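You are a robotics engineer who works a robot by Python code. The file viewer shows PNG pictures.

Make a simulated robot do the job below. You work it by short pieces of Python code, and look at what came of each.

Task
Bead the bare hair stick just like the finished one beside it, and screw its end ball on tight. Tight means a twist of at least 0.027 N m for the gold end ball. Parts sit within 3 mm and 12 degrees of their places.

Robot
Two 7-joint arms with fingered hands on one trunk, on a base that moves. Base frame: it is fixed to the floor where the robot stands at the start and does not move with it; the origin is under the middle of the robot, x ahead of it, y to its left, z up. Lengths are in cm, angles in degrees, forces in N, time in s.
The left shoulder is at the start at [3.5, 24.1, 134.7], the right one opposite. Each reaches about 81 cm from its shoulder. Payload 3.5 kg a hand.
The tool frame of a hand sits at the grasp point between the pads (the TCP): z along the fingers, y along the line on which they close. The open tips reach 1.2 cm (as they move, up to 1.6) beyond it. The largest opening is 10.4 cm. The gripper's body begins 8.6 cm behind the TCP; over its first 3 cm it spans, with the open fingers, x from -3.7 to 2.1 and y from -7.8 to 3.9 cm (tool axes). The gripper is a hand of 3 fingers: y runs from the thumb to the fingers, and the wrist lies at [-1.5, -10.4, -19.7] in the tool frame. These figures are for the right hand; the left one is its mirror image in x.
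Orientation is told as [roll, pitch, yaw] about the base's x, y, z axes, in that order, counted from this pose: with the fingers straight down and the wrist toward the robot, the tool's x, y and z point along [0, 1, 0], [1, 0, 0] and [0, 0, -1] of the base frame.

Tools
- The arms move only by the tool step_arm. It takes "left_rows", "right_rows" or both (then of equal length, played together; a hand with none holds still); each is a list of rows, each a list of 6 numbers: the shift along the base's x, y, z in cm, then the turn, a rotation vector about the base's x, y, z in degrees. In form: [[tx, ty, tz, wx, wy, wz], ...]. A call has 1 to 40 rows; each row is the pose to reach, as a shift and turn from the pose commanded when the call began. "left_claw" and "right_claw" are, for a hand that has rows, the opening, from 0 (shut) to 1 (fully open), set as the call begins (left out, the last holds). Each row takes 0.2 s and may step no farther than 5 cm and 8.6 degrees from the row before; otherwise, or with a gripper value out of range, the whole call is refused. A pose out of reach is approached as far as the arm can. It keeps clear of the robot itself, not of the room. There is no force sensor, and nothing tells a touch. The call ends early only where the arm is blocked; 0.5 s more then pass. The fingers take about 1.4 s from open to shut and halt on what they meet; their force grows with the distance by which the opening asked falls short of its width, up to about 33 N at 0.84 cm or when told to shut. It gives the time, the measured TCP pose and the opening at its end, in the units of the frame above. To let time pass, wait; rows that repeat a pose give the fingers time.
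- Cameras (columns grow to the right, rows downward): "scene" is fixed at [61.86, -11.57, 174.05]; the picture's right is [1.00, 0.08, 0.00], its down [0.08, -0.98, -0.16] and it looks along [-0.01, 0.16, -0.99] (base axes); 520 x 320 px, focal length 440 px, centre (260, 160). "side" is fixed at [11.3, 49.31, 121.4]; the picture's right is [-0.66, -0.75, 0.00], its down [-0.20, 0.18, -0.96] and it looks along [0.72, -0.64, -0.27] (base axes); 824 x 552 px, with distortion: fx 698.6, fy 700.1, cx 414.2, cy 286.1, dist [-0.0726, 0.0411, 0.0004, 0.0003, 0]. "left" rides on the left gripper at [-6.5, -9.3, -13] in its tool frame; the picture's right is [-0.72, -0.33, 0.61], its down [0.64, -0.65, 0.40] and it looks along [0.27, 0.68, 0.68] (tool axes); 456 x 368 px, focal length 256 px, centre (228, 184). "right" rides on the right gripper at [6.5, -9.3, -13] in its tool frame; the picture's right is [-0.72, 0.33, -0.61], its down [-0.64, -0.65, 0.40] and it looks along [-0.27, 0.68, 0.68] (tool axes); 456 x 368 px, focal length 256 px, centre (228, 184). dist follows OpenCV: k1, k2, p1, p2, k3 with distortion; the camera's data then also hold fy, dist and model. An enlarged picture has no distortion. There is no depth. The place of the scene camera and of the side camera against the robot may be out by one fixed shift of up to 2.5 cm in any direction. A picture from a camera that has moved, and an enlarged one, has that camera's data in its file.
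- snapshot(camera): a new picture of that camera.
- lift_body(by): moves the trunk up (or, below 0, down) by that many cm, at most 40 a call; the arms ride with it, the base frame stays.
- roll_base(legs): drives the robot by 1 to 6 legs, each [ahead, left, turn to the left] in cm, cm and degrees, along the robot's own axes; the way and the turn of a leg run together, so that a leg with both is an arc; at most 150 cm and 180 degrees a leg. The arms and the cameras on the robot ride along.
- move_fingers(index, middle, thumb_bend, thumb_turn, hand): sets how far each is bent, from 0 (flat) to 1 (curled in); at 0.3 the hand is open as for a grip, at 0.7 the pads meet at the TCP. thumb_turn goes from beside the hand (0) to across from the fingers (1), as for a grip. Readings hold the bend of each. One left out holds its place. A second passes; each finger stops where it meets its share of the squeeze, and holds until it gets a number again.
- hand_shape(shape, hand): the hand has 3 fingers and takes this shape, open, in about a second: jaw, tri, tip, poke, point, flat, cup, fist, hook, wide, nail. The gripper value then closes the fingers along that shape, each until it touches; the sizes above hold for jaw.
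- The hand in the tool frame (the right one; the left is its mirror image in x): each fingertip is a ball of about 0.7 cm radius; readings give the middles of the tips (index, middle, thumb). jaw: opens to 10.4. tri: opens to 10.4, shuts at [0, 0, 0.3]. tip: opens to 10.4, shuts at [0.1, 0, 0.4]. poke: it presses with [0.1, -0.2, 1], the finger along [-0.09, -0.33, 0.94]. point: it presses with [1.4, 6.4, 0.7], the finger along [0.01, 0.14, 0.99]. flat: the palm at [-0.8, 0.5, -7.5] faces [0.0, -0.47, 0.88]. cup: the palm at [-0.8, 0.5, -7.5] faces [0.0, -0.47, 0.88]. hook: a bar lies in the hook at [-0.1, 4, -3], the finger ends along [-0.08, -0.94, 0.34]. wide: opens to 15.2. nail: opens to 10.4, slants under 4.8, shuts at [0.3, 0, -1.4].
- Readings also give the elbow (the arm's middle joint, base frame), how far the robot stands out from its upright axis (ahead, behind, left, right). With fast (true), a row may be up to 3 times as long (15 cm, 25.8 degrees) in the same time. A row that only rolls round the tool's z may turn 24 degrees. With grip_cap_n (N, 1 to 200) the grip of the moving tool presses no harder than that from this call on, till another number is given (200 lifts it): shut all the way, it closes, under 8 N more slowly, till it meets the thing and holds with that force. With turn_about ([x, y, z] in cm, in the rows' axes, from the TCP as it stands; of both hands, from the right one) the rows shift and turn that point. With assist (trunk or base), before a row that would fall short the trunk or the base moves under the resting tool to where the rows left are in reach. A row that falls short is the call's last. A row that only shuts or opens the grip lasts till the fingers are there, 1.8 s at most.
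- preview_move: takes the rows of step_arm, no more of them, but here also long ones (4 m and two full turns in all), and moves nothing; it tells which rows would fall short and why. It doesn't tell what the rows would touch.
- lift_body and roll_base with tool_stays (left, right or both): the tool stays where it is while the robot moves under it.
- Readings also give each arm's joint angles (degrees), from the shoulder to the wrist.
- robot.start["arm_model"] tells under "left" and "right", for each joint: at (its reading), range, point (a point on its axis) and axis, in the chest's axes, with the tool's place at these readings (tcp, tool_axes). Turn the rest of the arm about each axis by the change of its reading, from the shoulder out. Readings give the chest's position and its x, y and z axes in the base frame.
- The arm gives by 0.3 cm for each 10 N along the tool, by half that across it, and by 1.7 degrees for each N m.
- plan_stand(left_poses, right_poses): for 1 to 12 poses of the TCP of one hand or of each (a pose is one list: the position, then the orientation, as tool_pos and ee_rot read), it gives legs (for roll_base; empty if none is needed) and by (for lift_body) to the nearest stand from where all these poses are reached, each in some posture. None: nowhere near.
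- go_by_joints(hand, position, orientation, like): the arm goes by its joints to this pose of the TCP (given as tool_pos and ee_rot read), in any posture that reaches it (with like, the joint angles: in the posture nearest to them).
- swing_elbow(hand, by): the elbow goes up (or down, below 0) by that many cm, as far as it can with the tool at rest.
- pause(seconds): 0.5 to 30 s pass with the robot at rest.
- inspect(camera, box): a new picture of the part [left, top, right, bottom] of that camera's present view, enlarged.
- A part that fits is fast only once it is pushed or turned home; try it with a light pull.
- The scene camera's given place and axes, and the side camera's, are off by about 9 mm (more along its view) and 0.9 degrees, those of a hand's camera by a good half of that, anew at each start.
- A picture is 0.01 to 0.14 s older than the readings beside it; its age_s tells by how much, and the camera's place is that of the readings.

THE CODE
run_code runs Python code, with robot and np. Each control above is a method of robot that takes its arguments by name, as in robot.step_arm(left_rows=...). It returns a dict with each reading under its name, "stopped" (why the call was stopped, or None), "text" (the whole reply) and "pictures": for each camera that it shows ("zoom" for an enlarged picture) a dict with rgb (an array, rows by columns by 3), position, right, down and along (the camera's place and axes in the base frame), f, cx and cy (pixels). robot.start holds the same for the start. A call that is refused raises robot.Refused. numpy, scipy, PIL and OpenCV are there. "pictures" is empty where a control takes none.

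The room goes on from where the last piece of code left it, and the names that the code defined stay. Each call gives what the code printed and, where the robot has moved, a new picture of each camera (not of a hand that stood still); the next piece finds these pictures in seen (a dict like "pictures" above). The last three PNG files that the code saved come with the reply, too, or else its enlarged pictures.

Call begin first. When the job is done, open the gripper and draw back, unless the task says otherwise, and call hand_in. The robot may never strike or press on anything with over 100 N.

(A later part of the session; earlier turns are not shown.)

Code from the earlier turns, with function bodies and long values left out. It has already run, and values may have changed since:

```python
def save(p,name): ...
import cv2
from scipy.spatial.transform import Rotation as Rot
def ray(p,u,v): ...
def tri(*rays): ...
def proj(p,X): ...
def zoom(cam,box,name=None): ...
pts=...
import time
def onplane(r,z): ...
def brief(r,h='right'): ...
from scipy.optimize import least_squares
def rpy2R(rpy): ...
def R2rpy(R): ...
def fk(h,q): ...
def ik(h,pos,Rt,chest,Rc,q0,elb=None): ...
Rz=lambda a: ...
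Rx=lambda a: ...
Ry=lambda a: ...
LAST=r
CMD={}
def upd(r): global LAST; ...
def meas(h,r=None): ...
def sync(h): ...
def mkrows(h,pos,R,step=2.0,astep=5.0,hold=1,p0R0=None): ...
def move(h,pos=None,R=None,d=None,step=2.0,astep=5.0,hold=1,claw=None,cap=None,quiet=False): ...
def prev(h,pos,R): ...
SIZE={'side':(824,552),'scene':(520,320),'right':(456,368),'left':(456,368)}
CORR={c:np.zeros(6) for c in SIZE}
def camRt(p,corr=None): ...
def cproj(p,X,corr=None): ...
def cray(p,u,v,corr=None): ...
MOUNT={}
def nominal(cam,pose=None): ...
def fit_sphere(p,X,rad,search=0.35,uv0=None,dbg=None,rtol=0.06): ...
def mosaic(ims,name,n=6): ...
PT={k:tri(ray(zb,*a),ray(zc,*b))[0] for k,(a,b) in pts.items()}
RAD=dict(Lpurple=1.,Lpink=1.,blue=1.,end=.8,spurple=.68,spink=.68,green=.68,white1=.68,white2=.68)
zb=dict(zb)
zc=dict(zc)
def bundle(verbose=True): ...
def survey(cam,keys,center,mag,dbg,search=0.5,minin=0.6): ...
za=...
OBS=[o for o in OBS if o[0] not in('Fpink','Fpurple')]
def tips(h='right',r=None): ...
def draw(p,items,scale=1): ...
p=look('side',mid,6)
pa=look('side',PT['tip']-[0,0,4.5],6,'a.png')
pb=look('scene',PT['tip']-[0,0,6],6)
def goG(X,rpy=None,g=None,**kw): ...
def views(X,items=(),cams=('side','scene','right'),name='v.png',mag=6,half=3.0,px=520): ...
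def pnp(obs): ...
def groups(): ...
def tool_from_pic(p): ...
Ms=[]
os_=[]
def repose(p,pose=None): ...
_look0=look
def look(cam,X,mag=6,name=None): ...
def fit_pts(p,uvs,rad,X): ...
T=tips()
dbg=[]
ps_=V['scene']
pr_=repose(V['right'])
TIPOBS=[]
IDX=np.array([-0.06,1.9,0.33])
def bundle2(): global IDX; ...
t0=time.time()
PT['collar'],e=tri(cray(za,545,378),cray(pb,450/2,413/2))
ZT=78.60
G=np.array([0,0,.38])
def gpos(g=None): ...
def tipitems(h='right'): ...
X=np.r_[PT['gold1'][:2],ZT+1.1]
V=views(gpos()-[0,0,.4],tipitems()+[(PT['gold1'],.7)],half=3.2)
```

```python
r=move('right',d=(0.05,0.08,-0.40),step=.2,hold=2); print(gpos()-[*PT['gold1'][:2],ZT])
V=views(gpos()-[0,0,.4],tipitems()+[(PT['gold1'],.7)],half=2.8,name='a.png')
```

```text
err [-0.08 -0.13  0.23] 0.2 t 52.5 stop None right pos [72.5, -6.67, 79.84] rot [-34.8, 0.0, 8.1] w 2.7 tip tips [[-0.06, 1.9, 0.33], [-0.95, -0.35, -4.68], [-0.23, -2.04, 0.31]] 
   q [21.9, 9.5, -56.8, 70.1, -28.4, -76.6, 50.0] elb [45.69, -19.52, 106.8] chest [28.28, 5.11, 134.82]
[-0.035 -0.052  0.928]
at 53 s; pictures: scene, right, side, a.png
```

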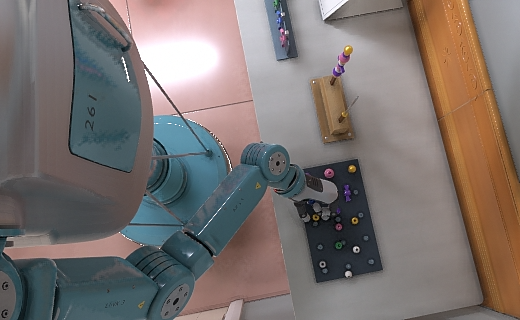

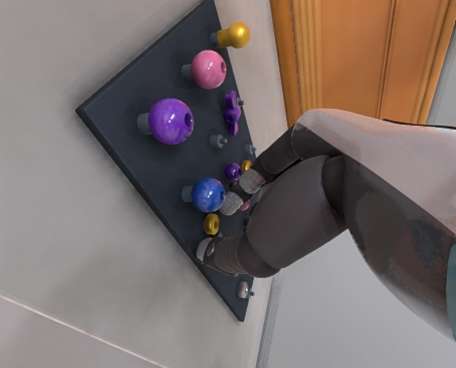

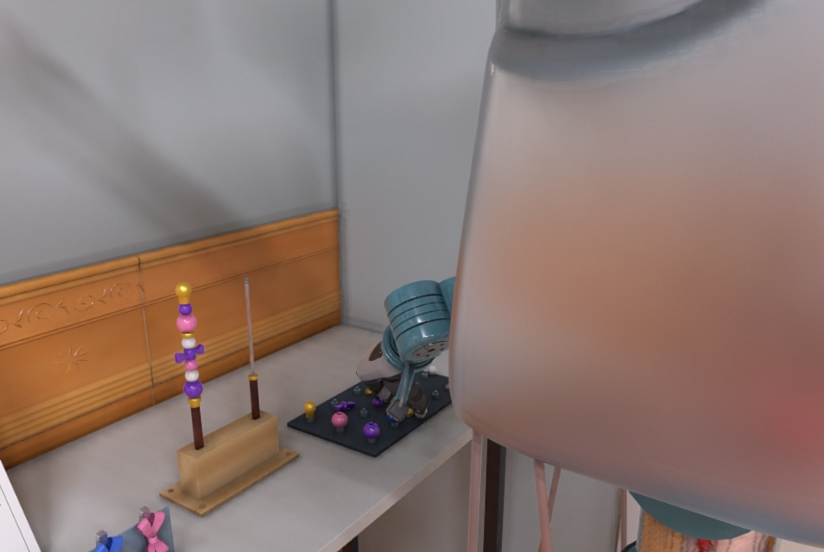

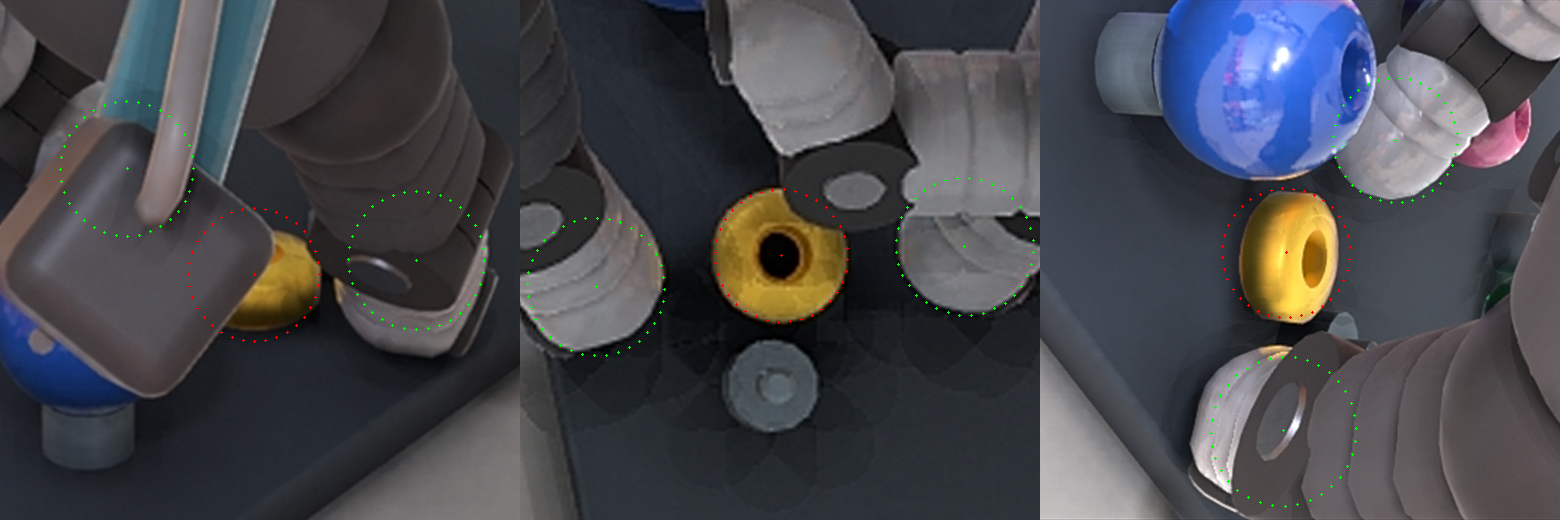

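```python
r=move('right',d=(0,0,3),step=1)
r=goG(PT['gold1']+[0,0,7],(0,0,0))
r=upd(robot.hand_shape(shape='nail',hand='right'))
r=move('right',d=(0,0,0),claw=0.22,hold=3)
GN=np.array([0.2,0,-1.45])
r=goG(np.r_[PT['gold1'][:2],ZT+2.6],g=GN,step=1,hold=2)
V=views(gpos(GN)-[0,0,1],tipitems()+[(PT['gold1'],.7)],cams=('side','right'),half=5,px=760)
```

```text
err [-0.12 -0.1  -0.11] 0.4 t 53.5 stop None right pos [72.46, -6.64, 82.5] rot [-34.7, 0.1, 8.2] w 2.58 tip tips [[0.04, 2.0, 0.45], [-0.95, -0.35, -4.68], [0.09, -2.1, 0.28]] 
   q [21.4, 11.5, -55.6, 78.2, -27.1, -81.4, 45.9] elb [45.46, -20.3, 107.1] chest [28.3, 5.1, 134.81]
err [-0.27 -0.31  0.09] 0.2 t 55.5 stop None right pos [72.3, -7.14, 86.43] rot [0.1, 0.0, 0.2] w 2.59 tip tips [[0.04, 2.0, 0.45], [-0.95, -0.35, -4.68], [0.09, -2.1, 0.28]] 
   q [12.5, 25.1, -38.8, 100.8, -2.7, -68.2, 52.6] elb [42.42, -28.62, 107.31] chest [28.31, 5.12, 134.76]
err [-0.27 -0.31  0.08] 0.2 t 59.2 stop None right pos [72.3, -7.14, 86.42] rot [0.1, 0.0, 0.2] w 2.31 nail tips [[0.28, 1.93, -1.35], [-0.95, -0.35, -4.68], [0.21, -2.06, -1.46]] 
   q [12.6, 25.1, -38.8, 100.8, -2.7, -68.3, 52.6] elb [42.47, -28.19, 107.18] chest [28.31, 5.11, 134.76]
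err [-0.16 -0.13 -0.03] 0.2 t 61.1 stop None right pos [72.41, -7.16, 79.72] rot [0.0, 0.0, 0.2] w 2.3 nail tips [[0.28, 1.93, -1.35], [-0.95, -0.35, -4.68], [0.21, -2.06, -1.46]] 
   q [12.1, 22.0, -40.9, 86.8, -7.2, -56.2, 56.2] elb [42.04, -26.8, 106.89] chest [28.19, 5.06, 134.67]
at 61 s; pictures: scene, right, side, v.png
```

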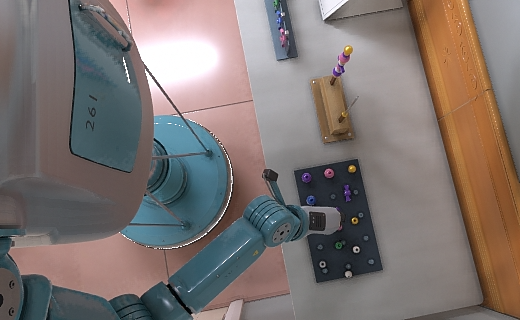

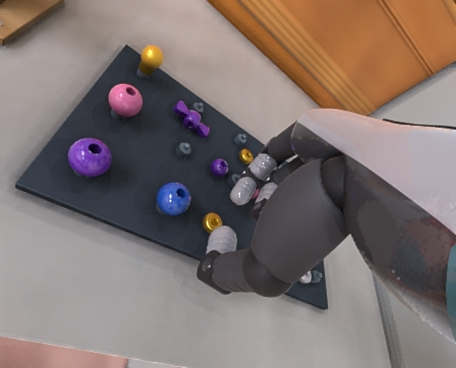

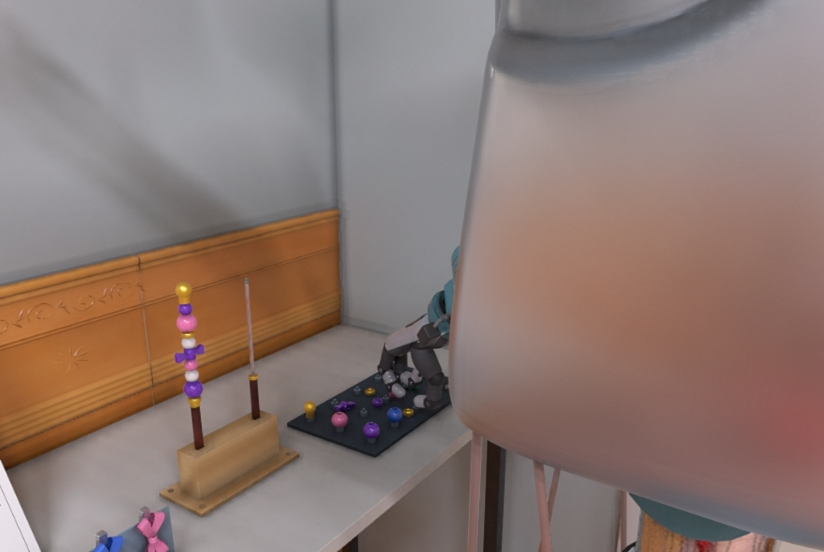

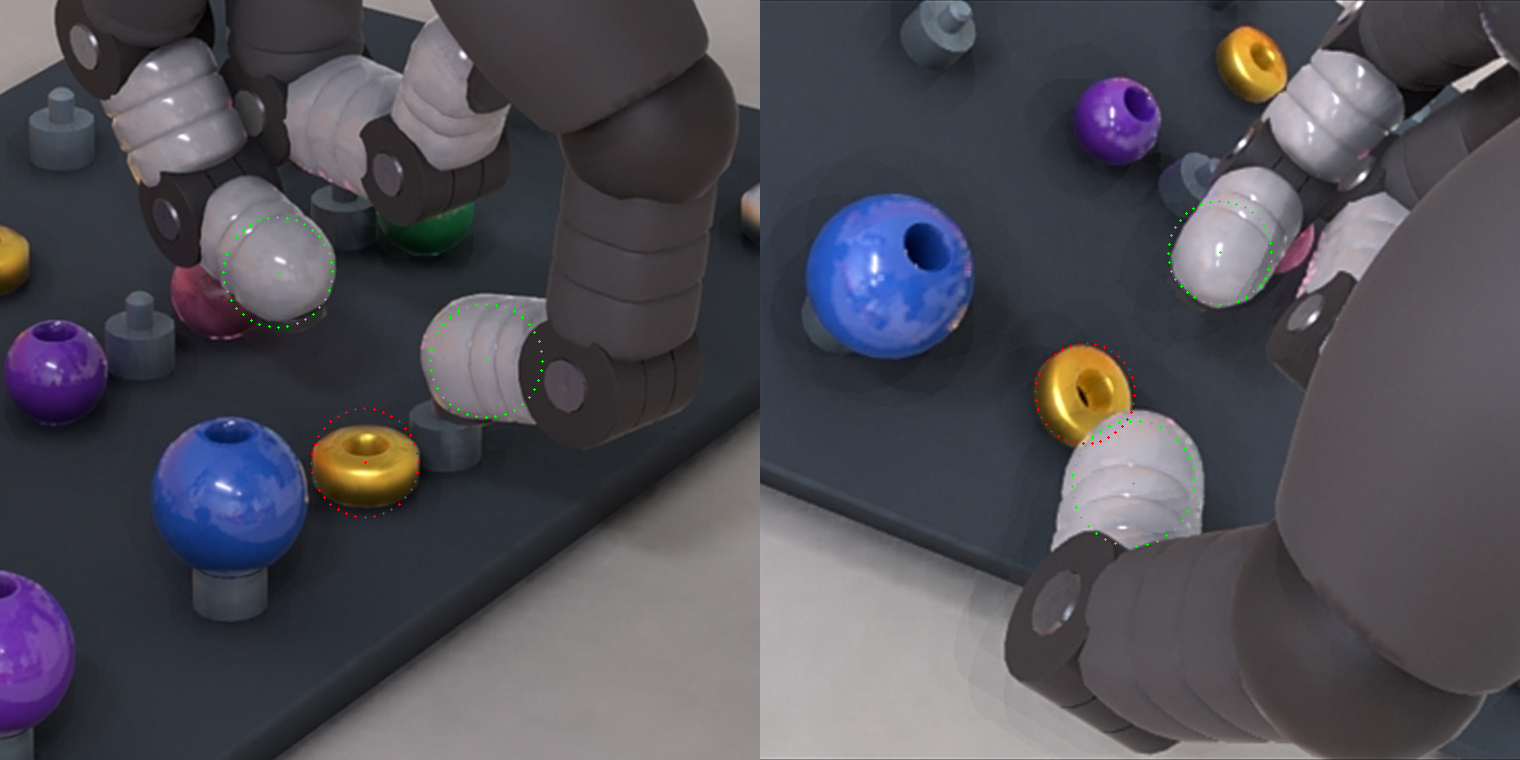

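```python
def servo(X,g=None,tol=0.06,n=4,gain=0.8,step=.5,axes=(1,1,1)):
    X=np.array(X,float)
    for i in range(n):
        e=(X-gpos(g))*np.array(axes)
        if np.linalg.norm(e)<tol: break
        r=_qmove(e*(1 if np.linalg.norm(e)>.4 else gain),step)
        if r['stopped']: break
    print('servo',i,'rest',(gpos(g)-X).round(2),'cmd-meas',(CMD['right'][0]-meas('right')[0]).round(2))
def _qmove(d,step=.5,hold=2,h='right'):
    p0,R=CMD[h]; r=upd(robot.step_arm(**{h+'_rows':mkrows(h,p0+d,R,step,5,hold)}))
    if r['stopped']: print('STOPPED',r['stopped']); sync(h)
    else: CMD[h]=(p0+d,R)
    return r
GN=np.array([0.23,-0.03,-1.42])
servo(np.r_[PT['gold1'][:2],ZT+1.5],GN)
servo(np.r_[PT['gold1'][:2],ZT+0.95],GN,n=2)
brief(LAST)
V=views(gpos(GN)-[0,0,.3],tipitems()+[(PT['gold1'],.7)],cams=('side','right'),half=4.5,px=760)
```

```text
servo 3 rest [-0.01  0.04  0.04] cmd-meas [ 0.13  0.07 -0.04]
servo 1 rest [ 0.26  0.14 -0.01] cmd-meas [-0.1   0.08 -0.04]
t 65.9 stop None right pos [72.86, -6.92, 78.12] rot [0.0, 0.0, 0.2] w 2.3 nail tips [[0.28, 1.93, -1.35], [-0.95, -0.35, -4.68], [0.21, -2.06, -1.46]] 
   q [12.7, 20.3, -41.0, 82.0, -8.4, -53.0, 56.7] elb [42.36, -26.12, 106.49] chest [28.19, 5.05, 134.67]
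at 66 s; pictures: scene, right, side, v.png
```

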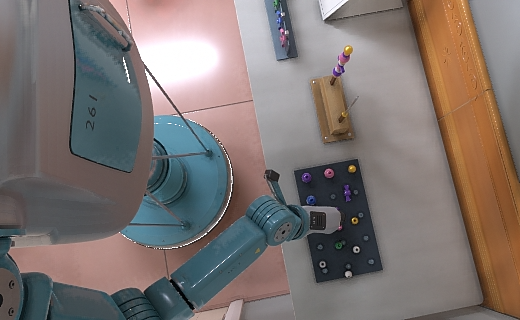

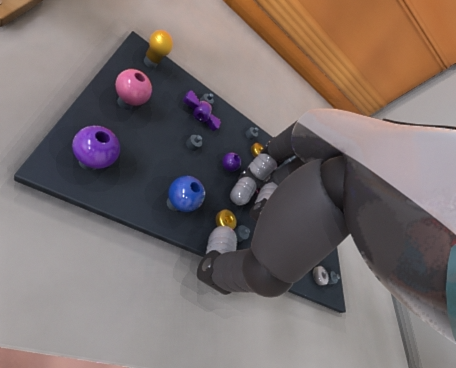

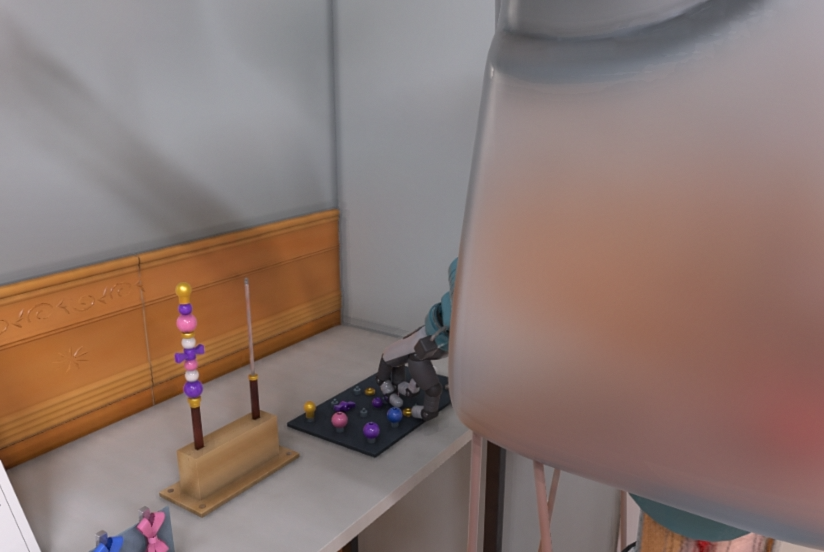

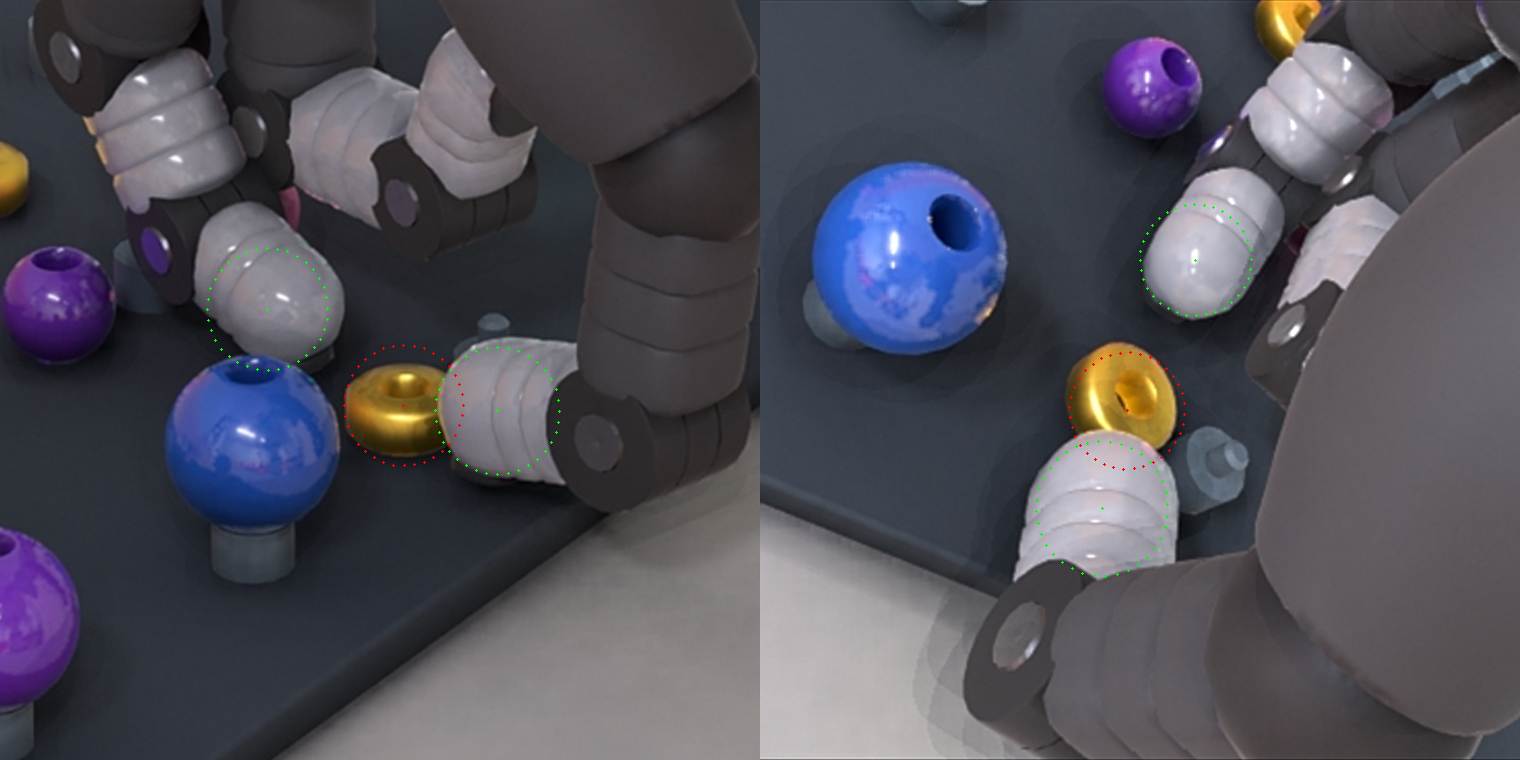

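```python
LM=['Lpurple','Lpink','blue','end','spurple','spink','green','white1','white2']
EST={}
def locate(keys=None,mag=2.6,maxpics=2,dbgname=None,quiet=False):
    keys=list(keys or LM); n=nominal('right'); uv={k:cproj(n,PT[k]) for k in keys if (PT[k]-n['position'])@n['along']>4}
    W,H=SIZE['right']
    # the hand hides the lower right part of the picture
    hid=np.array([[456,120],[300,105],[232,168],[215,205],[195,245],[200,285],[270,300],[345,240],[456,345]],np.int32)
    vis=[k for k,(u,v) in uv.items() if 14<u<W-14 and 14<v<H-14 and cv2.pointPolygonTest(hid,(float(u),float(v)),True)<-2]
    obs=[];dbg=[]
    for i in range(maxpics):
        if not vis: break
        w,h=W/mag/2-16,H/mag/2-16; best=None
        for cu in np.arange(w,W-w+1,8):
            for cv_ in np.arange(h,H-h+1,8):
                s=[k for k in vis if abs(uv[k][0]-cu)<w and abs(uv[k][1]-cv_)<h]
                if s and(best is None or len(s)>len(best)): best=s
        if not best: break
        c=np.array([uv[k] for k in best]); c=(c.min(0)+c.max(0))/2
        o,d=cray(n,*c); p=look('right',o+20*d,mag)
        for k in best:
            vis.remove(k); f=fit_sphere(p,PT[k],RAD[k],search=.35,dbg=dbg,rtol=.02)
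            if f and f['inl']>.6 and abs(f['r']/RAD[k]-1)<.045: obs.append((k,p,f))
    if dbgname and dbg: mosaic(dbg,dbgname,9)
    tp,TR_=meas('right')
    if not obs: print('locate: nothing'); EST['pose']=(tp,TR_); EST['t']=LAST['t']; return
    R0_,t0_=camRt(obs[0][1],CORR['right'])
    def res(x):
        dR=Rot.from_rotvec(x[3:],degrees=True).as_matrix(); Rm=dR@R0_; t=tp+x[:3]+dR@(t0_-tp); e=[]
        for k,p,f in obs:
            xx=(PT[k]-t)@Rm; dist=np.linalg.norm(xx)
            d=np.array([(f['uv'][0]-p['cx'])/p['f'],(f['uv'][1]-p['cy'])/p['f'],1]); d/=np.linalg.norm(d)
            e.append((xx-d*dist)/0.01)
        return np.concatenate(e+[x[:3]/0.12,x[3:]/0.12])
    s=least_squares(res,np.zeros(6),loss='soft_l1',f_scale=2)
    EST['pose']=(tp+s.x[:3],Rot.from_rotvec(s.x[3:],degrees=True).as_matrix()@TR_); EST['t']=LAST['t']
    if not quiet: print('locate',[o[0] for o in obs],'d',s.x.round(2),'rms',(np.sqrt(np.mean(s.fun[:-6]**2))*.01).round(3),'est-cmd',(EST['pose'][0]-CMD['right'][0]).round(2))
_meas0=meas
def meas(h,r=None):
    if h=='right' and r is None and EST.get('t')==LAST['t']: return EST['pose']
    return _meas0(h,r)
def tips(h='right'):
    p,R=meas(h); return p+np.array(LAST[h+'_fingertips'])@R.T
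locate(dbgname='a.png'); print(gpos(GN)-[*PT['gold1'][:2],ZT])
```

```text
locate ['Lpurple', 'Lpink', 'blue', 'spurple', 'end'] d [-0.13 -0.07  0.06 -0.   -0.05  0.02] rms 0.001 est-cmd [-0.03 -0.15  0.1 ]
[0.129 0.074 0.998]
at 66 s; pictures: a.png
```

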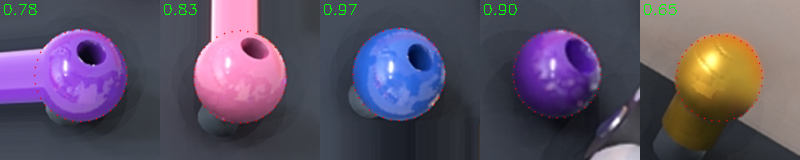

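```python
_qmove(np.array([-0.1,-0.06,-0.17])); locate(); print(gpos(GN)-[*PT['gold1'][:2],ZT]); brief(LAST)
V=views(gpos(GN)-[0,0,.3],tipitems()+[(PT['gold1'],.7)],cams=('side','right'),half=3.2,px=600)
```

```text
locate ['Lpurple', 'Lpink', 'end', 'blue', 'spurple'] d [ 0.01 -0.15  0.02 -0.01 -0.01 -0.  ] rms 0.002 est-cmd [-0.05 -0.11  0.06]
[0.014 0.057 0.788]
t 66.6 stop None right pos [72.6, -6.86, 77.95] rot [0.0, 0.0, 0.2] w 2.3 nail tips [[0.28, 1.93, -1.35], [-0.95, -0.35, -4.68], [0.21, -2.06, -1.46]] 
   q [12.6, 20.2, -41.1, 81.7, -8.7, -52.6, 56.9] elb [42.08, -25.83, 106.75] chest [28.19, 5.06, 134.67]
at 67 s; pictures: scene, side, v.png
```

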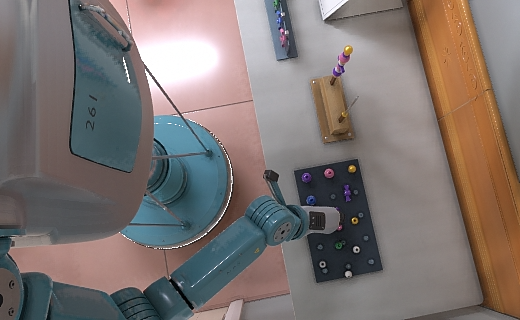

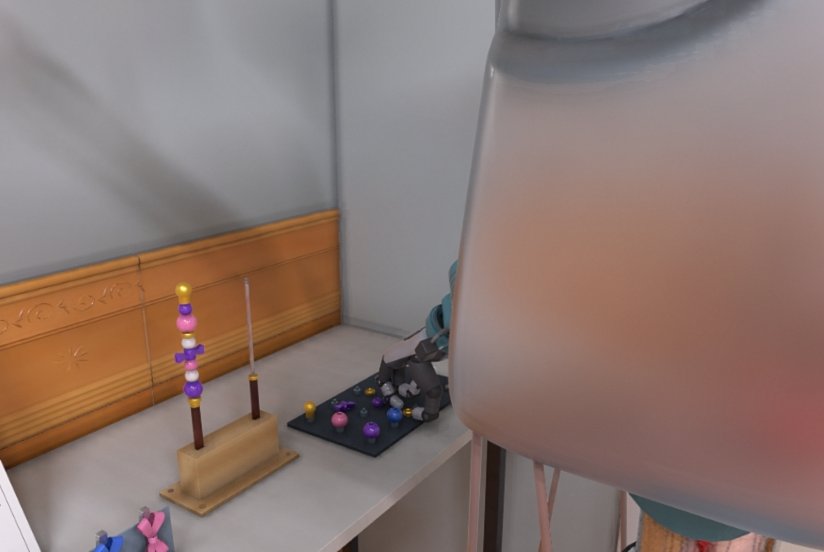

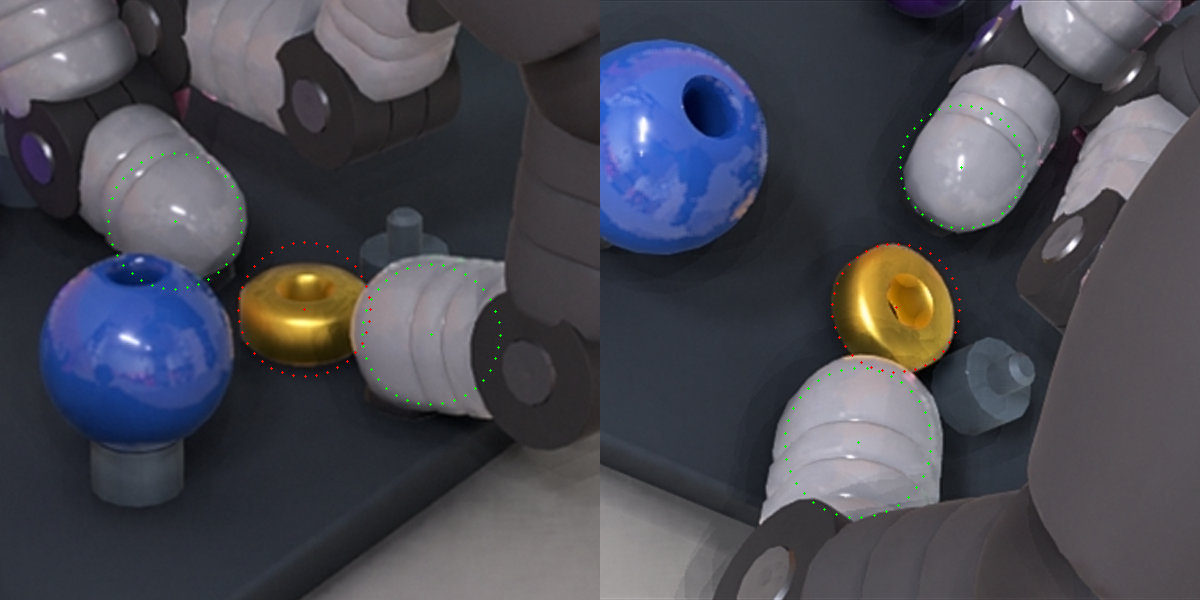

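```python
_qmove(np.array([-0.0,-0.03,-0.1])); locate(); print(gpos(GN)-[*PT['gold1'][:2],ZT]); brief(LAST)
r=move('right',d=(0,0,0),claw=0,cap=5,hold=5)
V=views(gpos(GN)-[0,0,.3],[(PT['gold1'],.7)],cams=('side','right'),half=3.2,px=600)
```

```text
locate ['Lpurple', 'Lpink', 'end', 'blue', 'spurple'] d [-0.08 -0.16  0.11 -0.03 -0.03  0.02] rms 0.002 est-cmd [-0.03 -0.14  0.1 ]
[ 0.034 -0.009  0.734]
t 67.4 stop None right pos [72.71, -6.91, 77.8] rot [0.1, 0.0, 0.2] w 2.31 nail tips [[0.28, 1.93, -1.35], [-0.95, -0.35, -4.68], [0.21, -2.06, -1.46]] 
   q [12.6, 20.3, -41.0, 81.6, -8.6, -52.4, 56.9] elb [42.1, -26.13, 106.39] chest [28.19, 5.06, 134.67]
err [ 0.04 -0.    0.02] 0.2 t 69.6 stop None right pos [72.7, -6.93, 77.83] rot [0.1, 0.0, 0.2] w 0.91 nail tips [[0.33, 1.12, -1.45], [-0.92, -0.28, -5.77], [0.3, -1.3, -1.46]] 
   q [12.6, 20.3, -41.0, 81.7, -8.6, -52.5, 56.8] elb [42.1, -26.13, 106.39] chest [28.18, 5.06, 134.67]
at 70 s; pictures: scene, right, side, v.png
```

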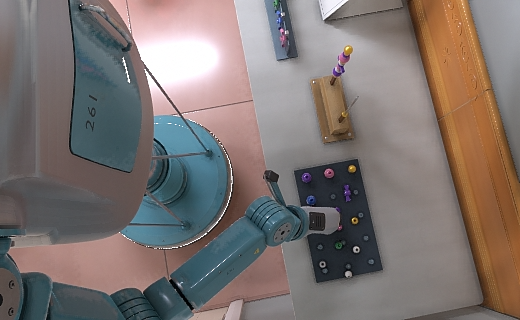

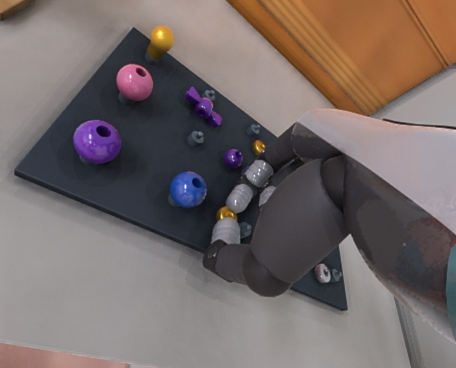

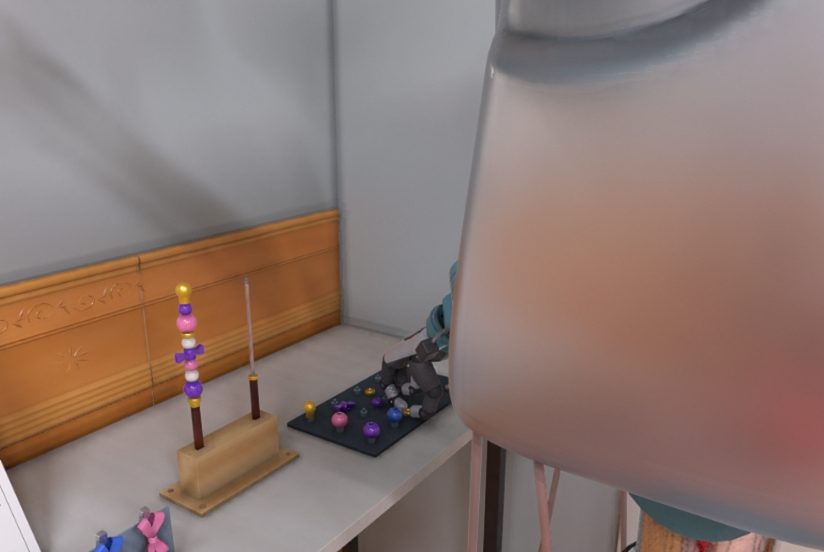

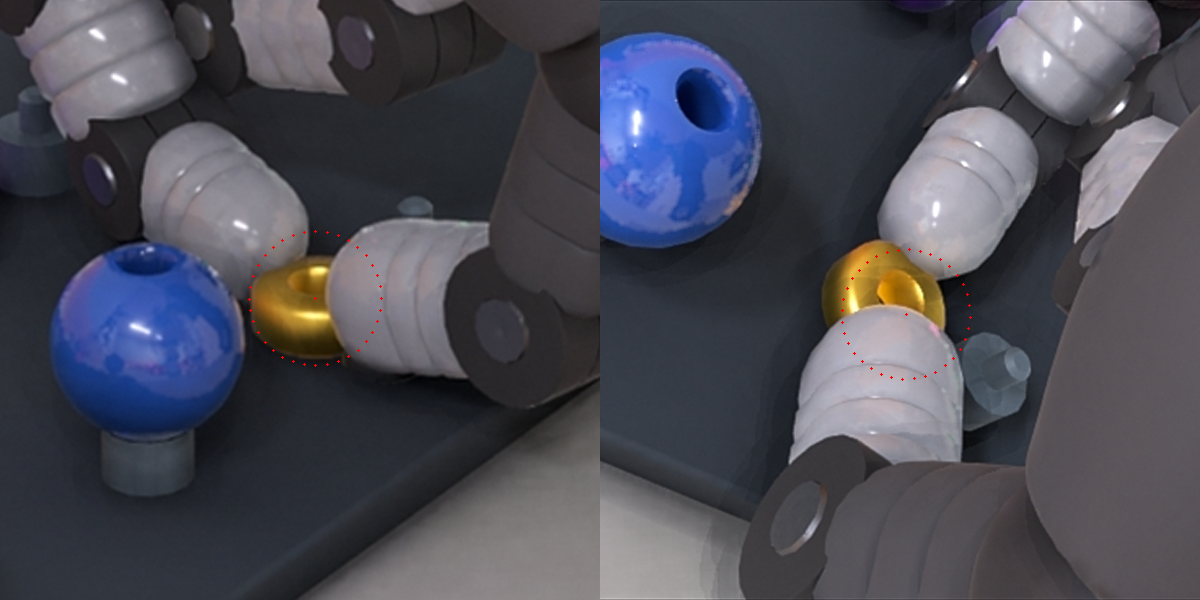

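```python
r=move('right',d=(0,0,1.5),step=.5,hold=2)
GS=np.array([0.3,-0.05,-1.0])
V1=views(gpos(GS),[],cams=('side','right'),half=2.2,px=500,name='a.png')
r=upd(robot.pause(seconds=6)); brief(r)
V=views(gpos(GS),[],cams=('side','right'),half=2.2,px=500,name='b.png')
```

```text
err [ 0.1  -0.17 -0.01] 0.2 t 70.7 stop None right pos [72.76, -7.1, 79.3] rot [0.0, 0.0, 0.2] w 0.88 nail tips [[0.34, 1.01, -1.4], [-0.92, -0.28, -5.77], [0.3, -1.3, -1.46]] 
   q [12.4, 21.2, -40.6, 85.1, -7.5, -55.2, 55.8] elb [42.08, -26.46, 106.59] chest [28.19, 5.06, 134.67]
t 76.7 stop None right pos [72.76, -7.07, 79.3] rot [0.1, 0.0, 0.2] w 0.84 nail tips [[0.4, 1.02, -1.41], [-0.92, -0.28, -5.77], [0.3, -1.3, -1.46]] 
   q [12.4, 21.2, -40.6, 85.1, -7.5, -55.2, 55.9] elb [42.08, -26.46, 106.59] chest [28.19, 5.06, 134.67]
at 77 s; pictures: scene, right, side, a.png, b.png
```

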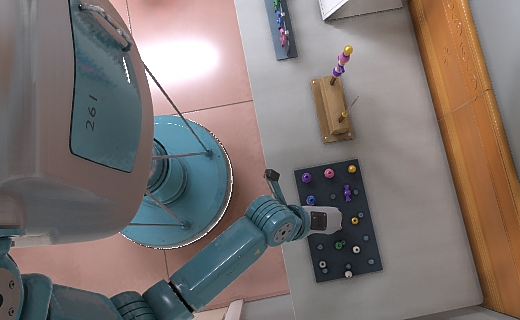

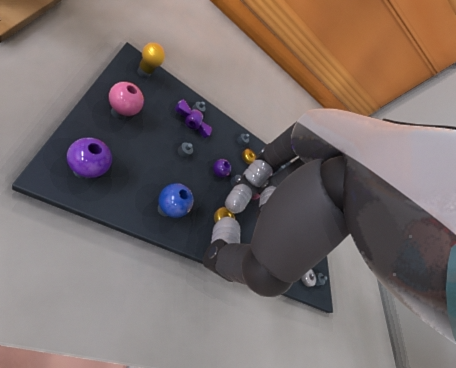

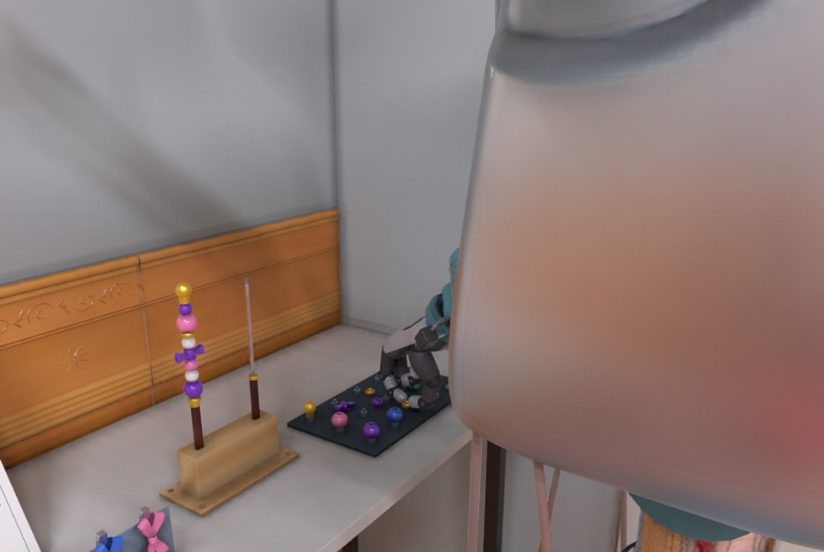

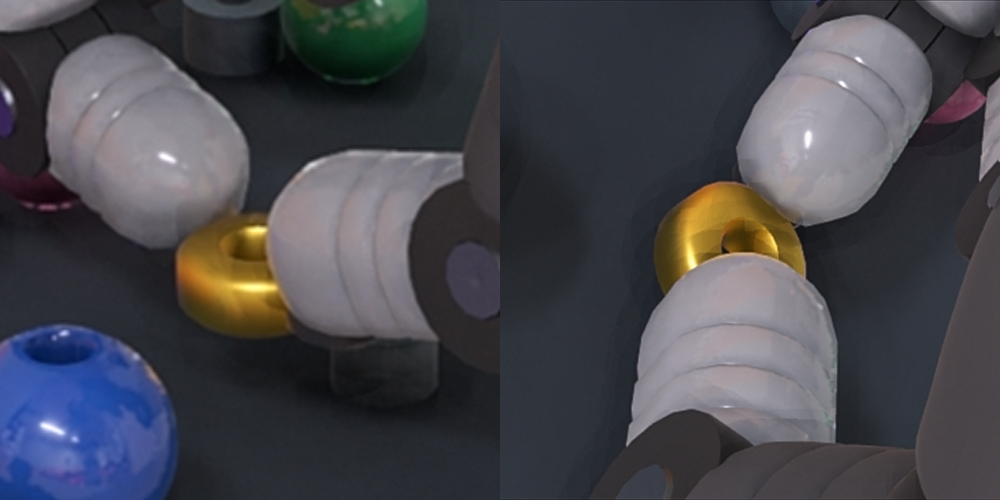

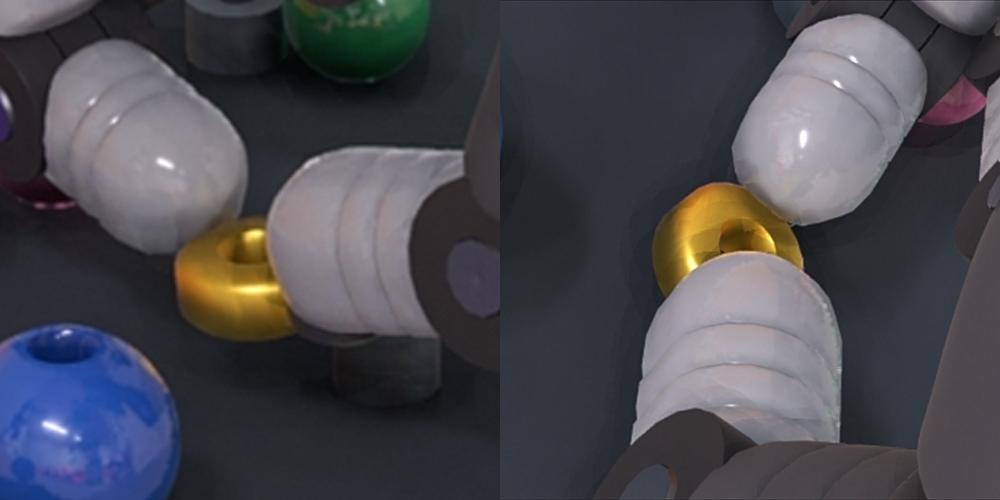

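```python
r=move('right',d=(0,0,-0.7),cap=2.5,hold=3)
pa1=look('right',gpos(GS),6)
r=upd(robot.pause(seconds=10)); brief(r)
pa2=look('right',gpos(GS),6)
mosaic([pa1['rgb'],pa2['rgb'],np.clip(4*np.abs(pa1['rgb'].astype(int)-pa2['rgb']),0,255).astype('u1')],'a.png')
V=views(gpos(GS),[],cams=('side','right'),half=2.2,px=500,name='b.png')
```

```text
err [-0.02 -0.15  0.12] 0.2 t 77.6 stop None right pos [72.64, -7.08, 78.73] rot [0.1, 0.0, 0.2] w 0.81 nail tips [[0.28, 0.96, -1.35], [-0.92, -0.29, -5.4], [0.3, -1.3, -1.46]] 
   q [12.5, 20.7, -40.7, 83.6, -8.0, -54.0, 56.1] elb [42.04, -25.92, 106.43] chest [28.19, 5.06, 134.67]
t 87.6 stop None right pos [72.64, -7.1, 78.73] rot [0.1, 0.0, 0.2] w 0.66 nail tips [[0.27, 0.99, -1.29], [-0.95, -0.35, -5.32], [0.19, -1.32, -1.52]] 
   q [12.5, 20.7, -40.7, 83.6, -8.0, -54.0, 56.1] elb [42.04, -25.92, 106.43] chest [28.19, 5.06, 134.67]
at 88 s; pictures: scene, right, side, a.png, b.png
```

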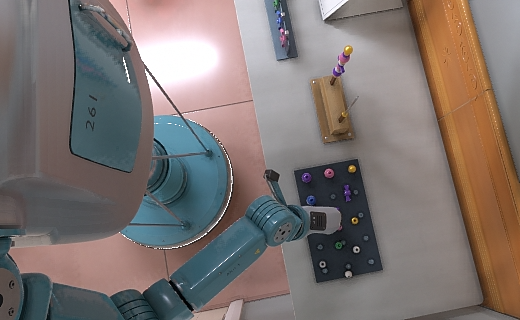

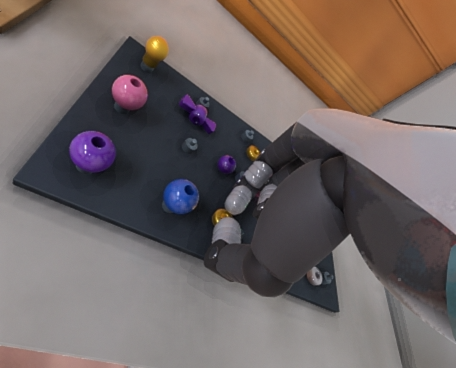

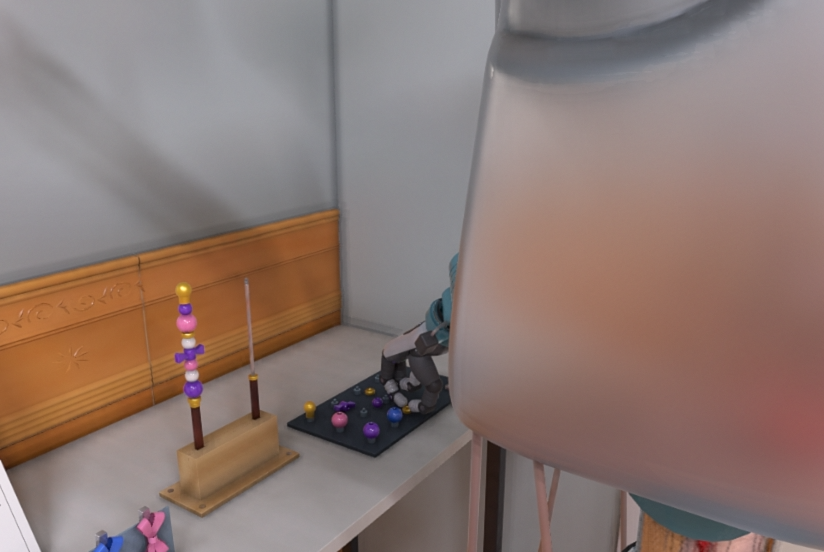

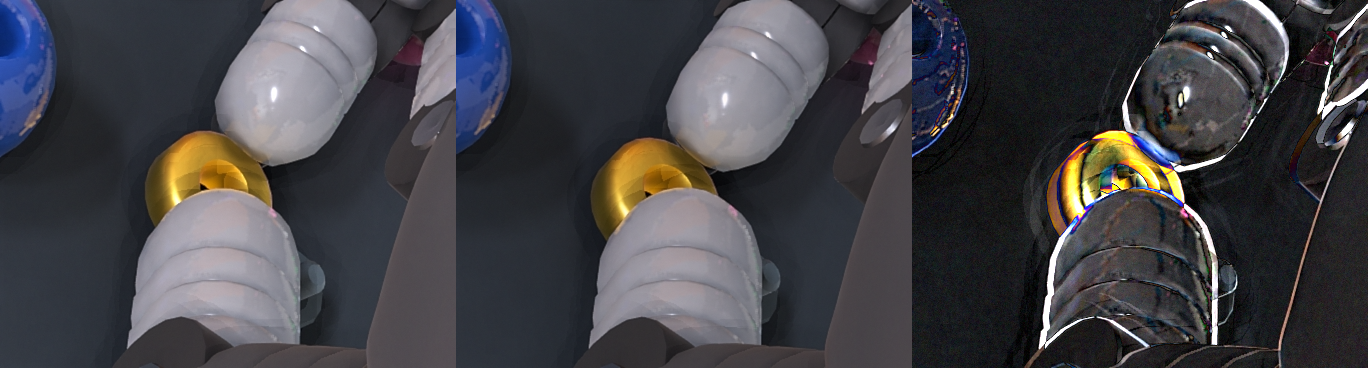

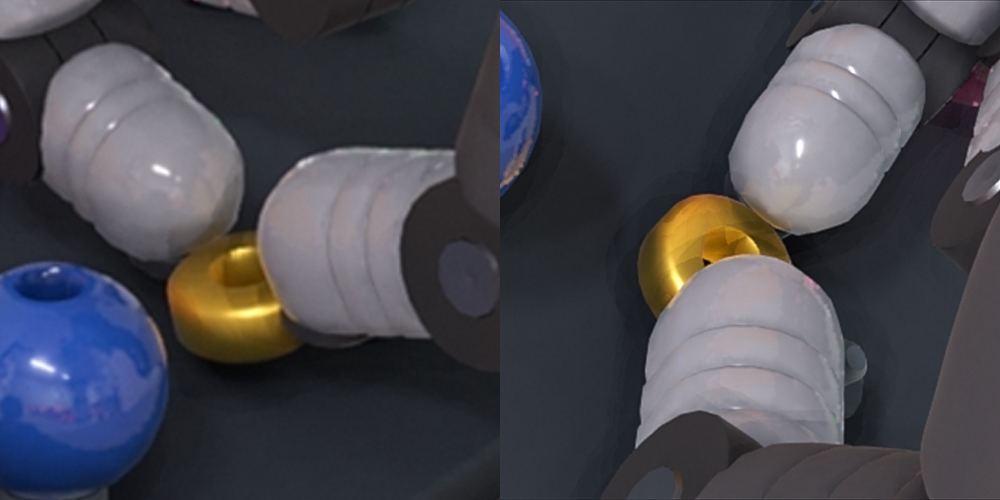

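```python
r=move('right',d=(0,0.1,-0.6),step=.6,hold=1)
r=move('right',d=(0,0,0),claw=0.22,hold=3)
r=move('right',d=(0,0,3),step=1,hold=1)
locate()
V=views(PT['gold1'],[(PT['gold1'],.7)],cams=('side','right'),half=2.2,px=500,name='b.png')
```

```text
err [ 0.08 -0.15  0.22] 0.2 t 88.4 stop None right pos [72.74, -6.98, 78.23] rot [0.0, -0.1, 0.2] w 0.69 nail tips [[0.27, 0.99, -1.29], [-0.95, -0.35, -5.32], [0.19, -1.32, -1.52]] 
   q [12.5, 20.2, -40.7, 82.1, -8.6, -52.9, 56.5] elb [42.3, -26.03, 106.34] chest [28.17, 5.06, 134.68]
err [-0.14 -0.03  0.08] 0.3 t 90.2 stop None right pos [72.52, -6.86, 78.09] rot [0.2, 0.0, 0.2] w 2.27 nail tips [[0.17, 1.86, -1.32], [-0.9, -0.39, -4.7], [0.22, -2.04, -1.52]] 
   q [12.4, 20.1, -40.7, 81.9, -8.7, -52.7, 56.6] elb [42.11, -25.84, 106.58] chest [28.19, 5.06, 134.67]
err [-0.05 -0.21 -0.06] 0.2 t 91.3 stop None right pos [72.61, -7.04, 80.95] rot [0.1, 0.0, 0.2] w 2.27 nail tips [[0.17, 1.86, -1.32], [-0.9, -0.39, -4.7], [0.22, -2.04, -1.52]] 
   q [12.6, 22.7, -41.0, 89.1, -6.2, -58.3, 55.7] elb [42.32, -27.15, 107.11] chest [28.18, 5.06, 134.72]
locate ['Lpurple', 'Lpink', 'blue', 'spurple', 'end'] d [-0.01 -0.02  0.02  0.02 -0.04 -0.02] rms 0.005 est-cmd [-0.06 -0.23 -0.04]
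at 91 s; pictures: scene, right, side, b.png
```

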